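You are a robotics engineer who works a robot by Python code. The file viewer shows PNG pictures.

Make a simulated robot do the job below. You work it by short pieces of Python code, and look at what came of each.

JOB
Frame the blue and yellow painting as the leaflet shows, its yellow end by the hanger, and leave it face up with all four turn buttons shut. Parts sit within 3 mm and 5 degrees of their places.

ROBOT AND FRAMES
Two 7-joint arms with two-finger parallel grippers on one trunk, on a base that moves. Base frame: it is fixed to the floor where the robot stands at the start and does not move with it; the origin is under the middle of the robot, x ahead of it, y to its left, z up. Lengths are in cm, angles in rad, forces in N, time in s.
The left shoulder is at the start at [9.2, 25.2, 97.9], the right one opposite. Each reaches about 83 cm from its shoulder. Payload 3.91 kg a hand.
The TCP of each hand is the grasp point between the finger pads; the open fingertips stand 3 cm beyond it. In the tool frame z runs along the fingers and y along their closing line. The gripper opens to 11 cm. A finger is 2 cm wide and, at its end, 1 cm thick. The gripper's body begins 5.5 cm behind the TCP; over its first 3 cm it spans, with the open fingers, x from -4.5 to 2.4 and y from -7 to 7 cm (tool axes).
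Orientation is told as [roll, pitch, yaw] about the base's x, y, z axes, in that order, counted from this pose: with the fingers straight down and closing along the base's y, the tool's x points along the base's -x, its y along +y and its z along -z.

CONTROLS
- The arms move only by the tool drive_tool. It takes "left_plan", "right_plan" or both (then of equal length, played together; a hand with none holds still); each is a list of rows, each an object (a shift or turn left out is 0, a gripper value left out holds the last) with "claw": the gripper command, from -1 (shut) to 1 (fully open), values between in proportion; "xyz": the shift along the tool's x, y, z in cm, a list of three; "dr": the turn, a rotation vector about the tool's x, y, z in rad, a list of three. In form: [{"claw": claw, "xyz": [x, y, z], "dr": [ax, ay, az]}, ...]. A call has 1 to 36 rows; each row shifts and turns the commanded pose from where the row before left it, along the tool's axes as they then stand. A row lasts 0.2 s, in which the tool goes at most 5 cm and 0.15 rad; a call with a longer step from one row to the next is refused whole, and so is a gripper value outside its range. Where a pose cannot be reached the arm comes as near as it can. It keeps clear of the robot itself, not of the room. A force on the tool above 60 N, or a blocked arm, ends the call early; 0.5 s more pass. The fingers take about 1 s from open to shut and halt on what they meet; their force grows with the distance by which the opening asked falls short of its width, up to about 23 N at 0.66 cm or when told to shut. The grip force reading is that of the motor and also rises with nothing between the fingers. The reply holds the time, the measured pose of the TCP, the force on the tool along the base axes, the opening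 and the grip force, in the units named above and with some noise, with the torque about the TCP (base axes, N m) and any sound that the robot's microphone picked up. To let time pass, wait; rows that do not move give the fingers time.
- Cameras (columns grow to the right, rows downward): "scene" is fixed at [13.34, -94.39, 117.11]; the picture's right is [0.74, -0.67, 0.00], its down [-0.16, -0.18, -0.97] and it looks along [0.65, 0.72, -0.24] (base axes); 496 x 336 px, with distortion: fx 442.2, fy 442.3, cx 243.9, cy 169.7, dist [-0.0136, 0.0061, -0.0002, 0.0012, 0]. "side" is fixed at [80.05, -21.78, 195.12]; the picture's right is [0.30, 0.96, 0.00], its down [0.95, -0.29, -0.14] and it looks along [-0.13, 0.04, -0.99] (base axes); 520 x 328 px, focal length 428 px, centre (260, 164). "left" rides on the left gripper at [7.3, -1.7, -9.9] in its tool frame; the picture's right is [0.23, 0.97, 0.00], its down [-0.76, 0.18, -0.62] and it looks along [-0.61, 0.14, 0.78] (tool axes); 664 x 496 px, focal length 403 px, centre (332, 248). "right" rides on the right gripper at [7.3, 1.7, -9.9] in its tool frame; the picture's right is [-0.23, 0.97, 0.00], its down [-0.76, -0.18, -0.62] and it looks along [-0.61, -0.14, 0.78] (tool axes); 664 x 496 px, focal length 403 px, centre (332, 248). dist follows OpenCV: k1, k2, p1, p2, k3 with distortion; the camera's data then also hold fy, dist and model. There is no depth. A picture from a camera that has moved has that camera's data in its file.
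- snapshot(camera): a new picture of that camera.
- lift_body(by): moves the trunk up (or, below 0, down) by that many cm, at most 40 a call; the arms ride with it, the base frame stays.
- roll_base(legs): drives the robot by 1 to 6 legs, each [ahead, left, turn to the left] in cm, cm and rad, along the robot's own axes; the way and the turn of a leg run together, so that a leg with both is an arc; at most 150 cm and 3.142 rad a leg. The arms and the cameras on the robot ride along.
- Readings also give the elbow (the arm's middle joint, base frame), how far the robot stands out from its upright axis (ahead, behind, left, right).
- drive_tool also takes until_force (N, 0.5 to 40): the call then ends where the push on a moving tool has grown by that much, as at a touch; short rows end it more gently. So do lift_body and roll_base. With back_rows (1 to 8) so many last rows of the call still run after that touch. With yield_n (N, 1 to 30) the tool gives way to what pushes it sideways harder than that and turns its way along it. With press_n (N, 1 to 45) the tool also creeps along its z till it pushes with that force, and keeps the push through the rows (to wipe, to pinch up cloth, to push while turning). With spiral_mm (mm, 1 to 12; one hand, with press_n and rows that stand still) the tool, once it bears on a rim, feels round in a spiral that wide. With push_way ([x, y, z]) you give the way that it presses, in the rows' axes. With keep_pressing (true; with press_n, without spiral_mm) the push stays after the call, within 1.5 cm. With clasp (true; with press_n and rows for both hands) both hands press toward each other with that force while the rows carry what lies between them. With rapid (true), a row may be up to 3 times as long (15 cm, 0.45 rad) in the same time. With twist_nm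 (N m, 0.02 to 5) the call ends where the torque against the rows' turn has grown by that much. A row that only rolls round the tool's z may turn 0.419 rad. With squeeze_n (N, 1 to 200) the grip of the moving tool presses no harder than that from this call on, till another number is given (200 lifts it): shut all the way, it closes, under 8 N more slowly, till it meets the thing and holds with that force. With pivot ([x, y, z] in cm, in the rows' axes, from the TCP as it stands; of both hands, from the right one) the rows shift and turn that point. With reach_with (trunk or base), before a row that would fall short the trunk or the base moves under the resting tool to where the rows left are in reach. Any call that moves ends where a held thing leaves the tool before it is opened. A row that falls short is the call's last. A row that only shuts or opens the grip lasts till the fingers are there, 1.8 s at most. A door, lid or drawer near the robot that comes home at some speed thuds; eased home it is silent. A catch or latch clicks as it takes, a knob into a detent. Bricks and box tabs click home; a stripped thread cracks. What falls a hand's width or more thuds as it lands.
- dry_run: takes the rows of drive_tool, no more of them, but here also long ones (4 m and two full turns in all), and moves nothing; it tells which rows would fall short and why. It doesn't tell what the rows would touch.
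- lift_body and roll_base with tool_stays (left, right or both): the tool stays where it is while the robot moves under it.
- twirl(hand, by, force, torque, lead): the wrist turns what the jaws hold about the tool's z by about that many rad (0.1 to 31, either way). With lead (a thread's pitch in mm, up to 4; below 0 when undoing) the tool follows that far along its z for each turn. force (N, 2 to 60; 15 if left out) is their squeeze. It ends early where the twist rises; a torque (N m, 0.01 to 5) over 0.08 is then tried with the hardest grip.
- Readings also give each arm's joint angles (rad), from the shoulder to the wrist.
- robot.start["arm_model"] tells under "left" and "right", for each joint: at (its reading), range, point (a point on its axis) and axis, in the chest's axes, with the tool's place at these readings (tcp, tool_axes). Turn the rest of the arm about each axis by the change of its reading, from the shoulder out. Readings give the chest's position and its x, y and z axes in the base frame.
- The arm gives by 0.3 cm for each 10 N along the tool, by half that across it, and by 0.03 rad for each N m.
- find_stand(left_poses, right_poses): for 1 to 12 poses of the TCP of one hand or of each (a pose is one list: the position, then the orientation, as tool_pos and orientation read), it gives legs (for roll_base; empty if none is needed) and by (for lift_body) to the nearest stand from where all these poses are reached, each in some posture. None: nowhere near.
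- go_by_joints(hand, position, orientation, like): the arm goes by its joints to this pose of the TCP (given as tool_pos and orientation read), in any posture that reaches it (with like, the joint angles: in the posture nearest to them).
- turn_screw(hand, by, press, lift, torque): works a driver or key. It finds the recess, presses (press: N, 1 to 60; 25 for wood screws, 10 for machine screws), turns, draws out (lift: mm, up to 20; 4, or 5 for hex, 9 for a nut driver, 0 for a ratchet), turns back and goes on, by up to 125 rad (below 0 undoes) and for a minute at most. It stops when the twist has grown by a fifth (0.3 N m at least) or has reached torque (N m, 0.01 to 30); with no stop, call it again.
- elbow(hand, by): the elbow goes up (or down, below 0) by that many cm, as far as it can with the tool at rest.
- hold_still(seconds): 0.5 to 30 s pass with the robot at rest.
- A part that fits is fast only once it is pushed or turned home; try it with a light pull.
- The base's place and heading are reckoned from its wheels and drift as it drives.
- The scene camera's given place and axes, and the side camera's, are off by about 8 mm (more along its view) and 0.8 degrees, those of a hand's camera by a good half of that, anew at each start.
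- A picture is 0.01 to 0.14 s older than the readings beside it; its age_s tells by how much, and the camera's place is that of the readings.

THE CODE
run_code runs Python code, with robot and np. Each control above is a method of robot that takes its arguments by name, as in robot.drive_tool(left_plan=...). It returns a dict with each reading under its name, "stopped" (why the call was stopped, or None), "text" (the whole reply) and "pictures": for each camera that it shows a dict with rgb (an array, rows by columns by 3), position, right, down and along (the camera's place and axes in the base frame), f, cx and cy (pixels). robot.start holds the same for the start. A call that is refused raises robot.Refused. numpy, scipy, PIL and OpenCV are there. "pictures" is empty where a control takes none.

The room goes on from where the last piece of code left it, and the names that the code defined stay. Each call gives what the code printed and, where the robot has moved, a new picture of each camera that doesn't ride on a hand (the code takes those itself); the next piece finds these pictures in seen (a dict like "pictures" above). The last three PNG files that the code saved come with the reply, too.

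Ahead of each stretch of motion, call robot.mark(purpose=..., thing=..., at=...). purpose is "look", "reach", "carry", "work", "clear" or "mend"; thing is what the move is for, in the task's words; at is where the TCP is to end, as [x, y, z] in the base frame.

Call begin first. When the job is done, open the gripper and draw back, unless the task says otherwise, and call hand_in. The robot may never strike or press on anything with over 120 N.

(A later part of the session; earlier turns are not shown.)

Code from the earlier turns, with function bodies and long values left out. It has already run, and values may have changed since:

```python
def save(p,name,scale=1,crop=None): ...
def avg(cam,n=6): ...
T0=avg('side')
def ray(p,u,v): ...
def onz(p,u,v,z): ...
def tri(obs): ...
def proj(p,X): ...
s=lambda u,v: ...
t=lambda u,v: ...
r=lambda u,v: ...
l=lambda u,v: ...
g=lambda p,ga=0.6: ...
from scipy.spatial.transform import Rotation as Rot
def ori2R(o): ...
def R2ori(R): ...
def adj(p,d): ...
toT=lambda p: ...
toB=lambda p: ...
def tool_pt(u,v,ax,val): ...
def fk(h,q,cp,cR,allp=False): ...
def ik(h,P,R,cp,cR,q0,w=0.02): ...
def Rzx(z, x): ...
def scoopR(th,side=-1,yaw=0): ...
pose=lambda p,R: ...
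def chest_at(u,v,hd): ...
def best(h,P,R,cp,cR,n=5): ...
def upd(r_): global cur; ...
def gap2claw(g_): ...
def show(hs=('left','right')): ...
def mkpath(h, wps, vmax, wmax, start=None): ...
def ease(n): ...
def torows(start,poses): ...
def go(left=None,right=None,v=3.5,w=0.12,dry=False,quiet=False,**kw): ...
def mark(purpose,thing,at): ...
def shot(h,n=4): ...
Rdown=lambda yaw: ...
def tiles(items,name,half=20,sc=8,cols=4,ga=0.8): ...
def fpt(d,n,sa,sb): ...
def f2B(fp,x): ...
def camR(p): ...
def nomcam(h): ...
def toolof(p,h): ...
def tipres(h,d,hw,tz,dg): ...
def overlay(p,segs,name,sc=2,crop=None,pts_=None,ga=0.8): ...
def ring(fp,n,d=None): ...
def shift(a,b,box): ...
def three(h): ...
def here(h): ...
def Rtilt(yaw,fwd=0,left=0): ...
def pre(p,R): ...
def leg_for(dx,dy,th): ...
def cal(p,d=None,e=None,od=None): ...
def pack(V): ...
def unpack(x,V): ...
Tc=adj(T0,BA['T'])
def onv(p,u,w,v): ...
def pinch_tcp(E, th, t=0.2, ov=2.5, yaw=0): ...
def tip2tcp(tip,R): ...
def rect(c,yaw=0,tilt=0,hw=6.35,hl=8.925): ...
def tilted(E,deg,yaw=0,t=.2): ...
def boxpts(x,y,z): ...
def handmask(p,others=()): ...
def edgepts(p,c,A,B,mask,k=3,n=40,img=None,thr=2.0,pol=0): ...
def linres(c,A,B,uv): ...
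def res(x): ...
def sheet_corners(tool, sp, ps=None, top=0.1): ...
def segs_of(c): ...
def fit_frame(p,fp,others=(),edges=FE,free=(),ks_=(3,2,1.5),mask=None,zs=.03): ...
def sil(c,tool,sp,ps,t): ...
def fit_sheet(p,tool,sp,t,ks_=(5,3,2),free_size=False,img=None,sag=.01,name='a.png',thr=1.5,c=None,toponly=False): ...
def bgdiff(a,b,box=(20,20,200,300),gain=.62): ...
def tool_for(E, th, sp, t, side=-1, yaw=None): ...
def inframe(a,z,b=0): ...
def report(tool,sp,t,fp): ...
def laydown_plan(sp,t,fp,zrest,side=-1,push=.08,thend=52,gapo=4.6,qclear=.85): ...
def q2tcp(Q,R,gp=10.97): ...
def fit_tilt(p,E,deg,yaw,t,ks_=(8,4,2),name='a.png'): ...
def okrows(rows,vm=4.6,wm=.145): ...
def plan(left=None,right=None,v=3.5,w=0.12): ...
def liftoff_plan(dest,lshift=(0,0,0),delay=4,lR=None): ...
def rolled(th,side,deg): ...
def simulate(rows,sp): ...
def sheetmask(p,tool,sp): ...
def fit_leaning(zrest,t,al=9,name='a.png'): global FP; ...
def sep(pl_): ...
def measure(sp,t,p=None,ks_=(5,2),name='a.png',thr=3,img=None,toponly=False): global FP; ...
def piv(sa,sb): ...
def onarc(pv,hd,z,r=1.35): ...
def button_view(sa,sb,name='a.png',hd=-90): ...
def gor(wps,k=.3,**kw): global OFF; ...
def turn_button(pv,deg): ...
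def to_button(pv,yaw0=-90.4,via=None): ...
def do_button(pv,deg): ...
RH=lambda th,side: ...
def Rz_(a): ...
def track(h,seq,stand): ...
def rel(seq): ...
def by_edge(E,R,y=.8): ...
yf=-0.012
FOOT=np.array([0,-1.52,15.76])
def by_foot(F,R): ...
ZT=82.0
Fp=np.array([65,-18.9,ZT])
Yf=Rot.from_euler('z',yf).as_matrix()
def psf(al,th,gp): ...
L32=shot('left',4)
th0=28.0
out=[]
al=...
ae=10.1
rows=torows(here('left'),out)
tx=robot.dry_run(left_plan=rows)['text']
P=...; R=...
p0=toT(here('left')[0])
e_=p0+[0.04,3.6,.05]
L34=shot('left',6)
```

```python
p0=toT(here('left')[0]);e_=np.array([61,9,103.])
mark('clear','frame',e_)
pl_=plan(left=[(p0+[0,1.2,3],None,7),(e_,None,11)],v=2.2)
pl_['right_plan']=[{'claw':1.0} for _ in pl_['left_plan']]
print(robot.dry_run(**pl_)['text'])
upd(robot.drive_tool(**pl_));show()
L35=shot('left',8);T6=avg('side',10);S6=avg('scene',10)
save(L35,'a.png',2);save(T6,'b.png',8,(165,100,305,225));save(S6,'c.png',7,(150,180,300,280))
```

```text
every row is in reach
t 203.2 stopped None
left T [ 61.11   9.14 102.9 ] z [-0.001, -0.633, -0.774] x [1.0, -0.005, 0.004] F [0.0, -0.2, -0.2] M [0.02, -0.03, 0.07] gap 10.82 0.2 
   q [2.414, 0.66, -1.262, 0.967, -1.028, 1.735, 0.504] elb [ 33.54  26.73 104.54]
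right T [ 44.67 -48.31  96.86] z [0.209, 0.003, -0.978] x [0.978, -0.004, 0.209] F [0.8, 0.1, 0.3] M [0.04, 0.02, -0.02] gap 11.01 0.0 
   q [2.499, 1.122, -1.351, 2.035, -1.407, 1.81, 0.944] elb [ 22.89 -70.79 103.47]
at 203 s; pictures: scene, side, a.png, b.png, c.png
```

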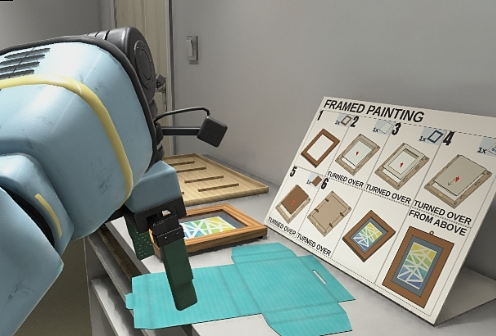

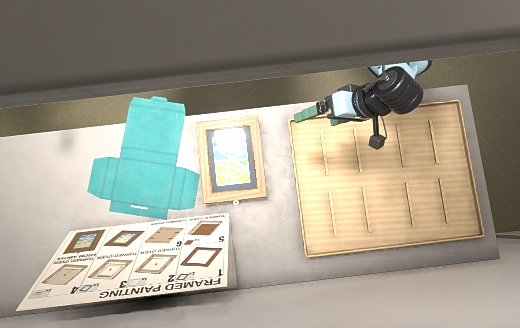

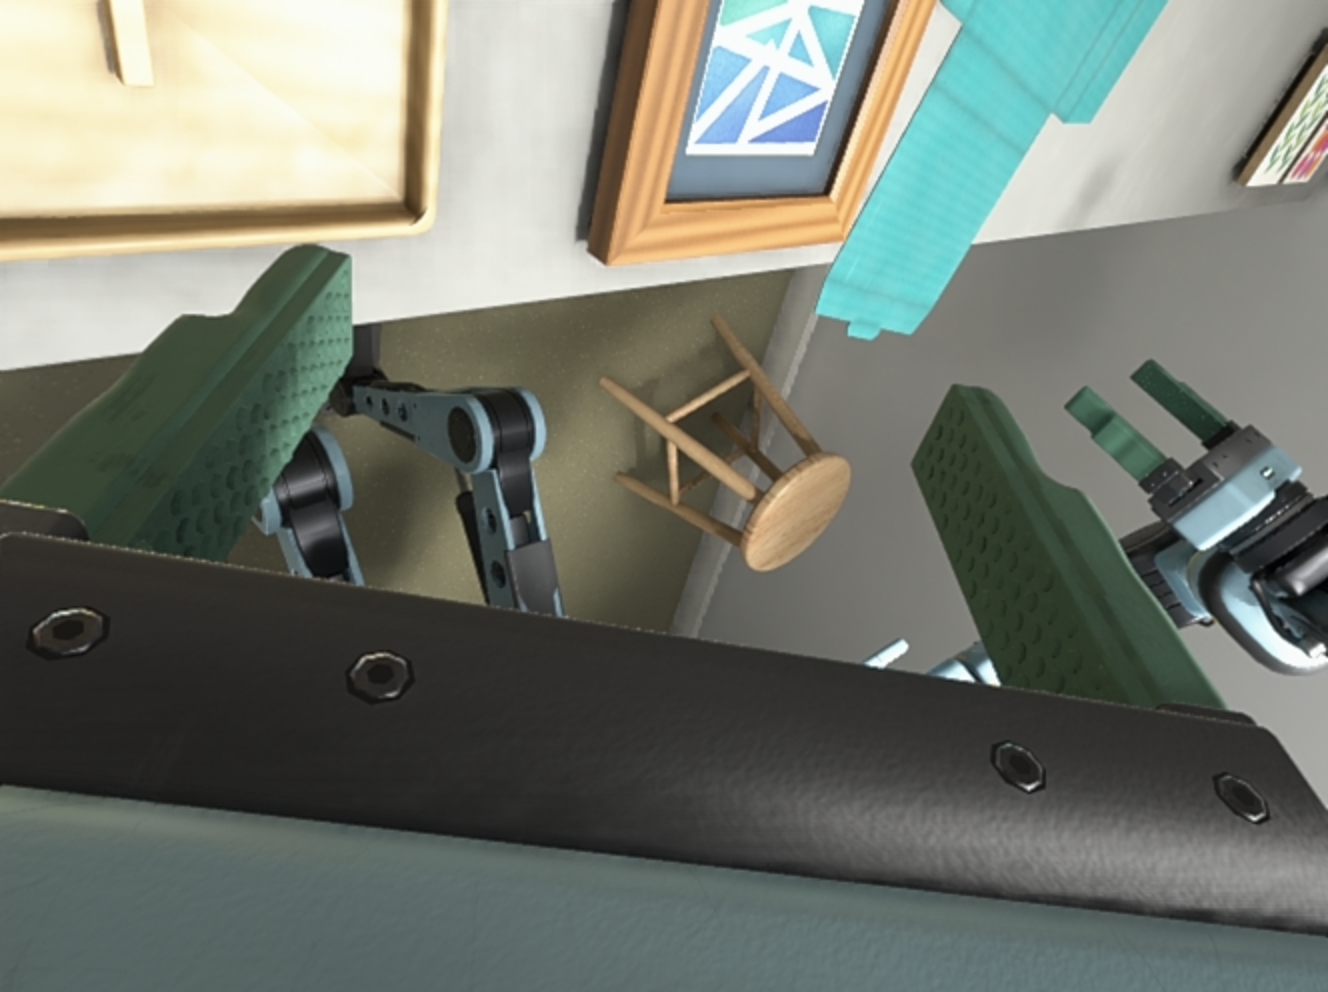

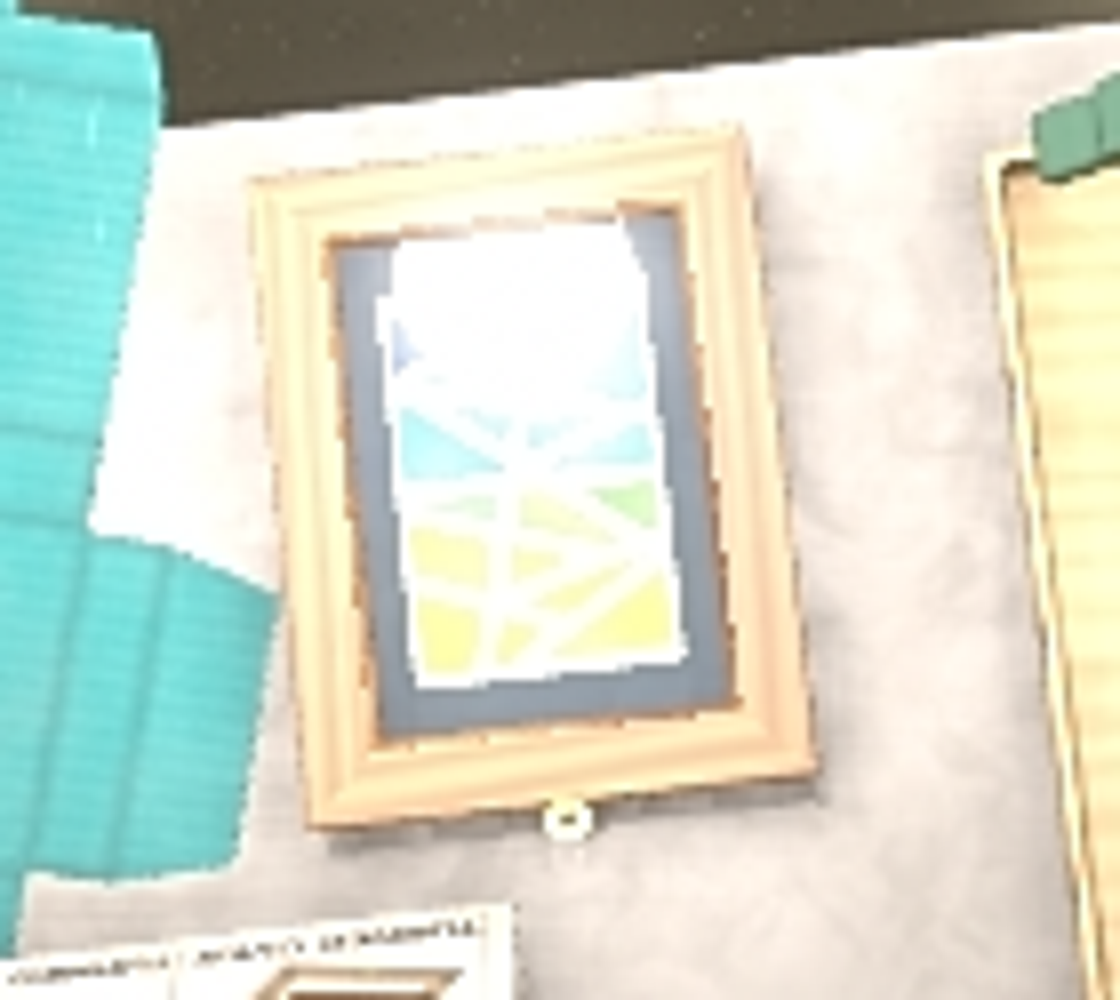

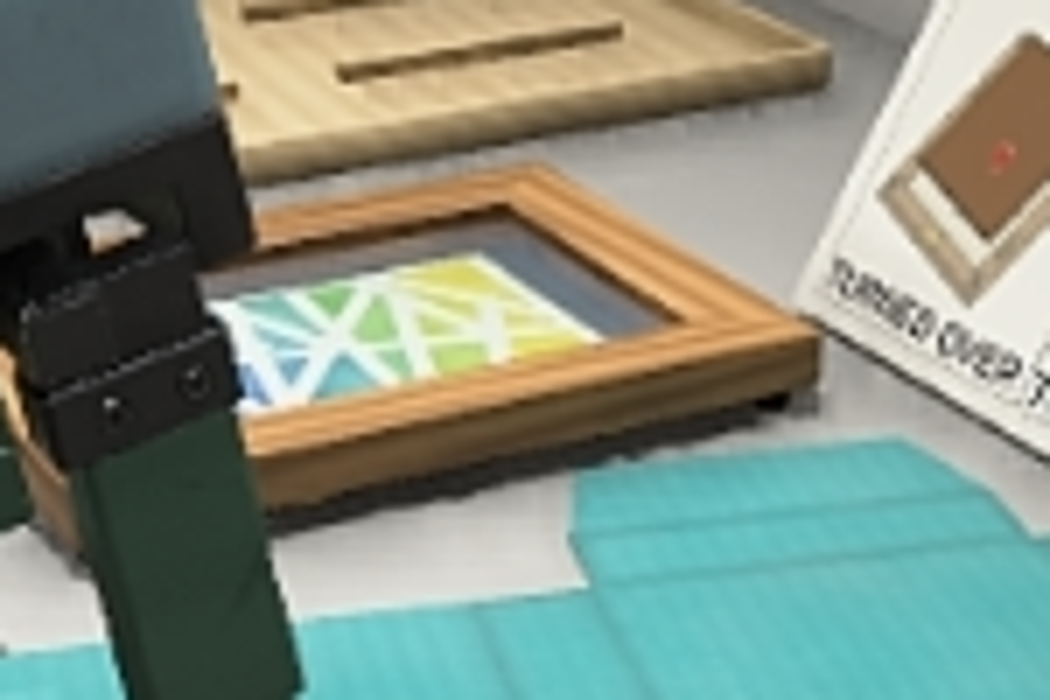

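```python
for n,bx in dict(teal=(85,150,180,222),leaflet=(20,225,225,310),tray=(462,150,492,245)).items(): print(n,'shift px',shift(T0,T6,bx))
q=lambda pts_,z:np.array([toT(onz(Tc,165+u/8,100+v/8,z)) for u,v in pts_])
outer=q([(248,180),(743,124),(815,768),(310,830)],84.4);win=q([(415,689),(687,657),(378,297)],83.7)
c_=outer.mean(0);ea=(outer[2]+outer[3]-outer[0]-outer[1]);ea/=np.linalg.norm(ea);eb=np.cross([0,0,1],ea)
print(outer,'\nmat window corners in frame axes',np.c_[(win-c_)@ea,(win-c_)@eb],'expected +-6.6, +-4.45')
```

```text
teal shift px [-0.42 -0.08]
leaflet shift px [-0.  0.]
tray shift px [-0.01  0.02]
[[ 54.69 -20.97  84.4 ]
 [ 54.7   -4.36  84.4 ]
 [ 76.31  -4.51  84.4 ]
 [ 76.41 -21.04  84.4 ]] 
mat window corners in frame axes [[ 6.67 -4.49]
 [ 6.61  4.51]
 [-6.52 -4.44]] expected +-6.6, +-4.45
at 203 s; pictures: none, as the robot has not moved
```

Request:
hand_in()

```text
Handed in.
```

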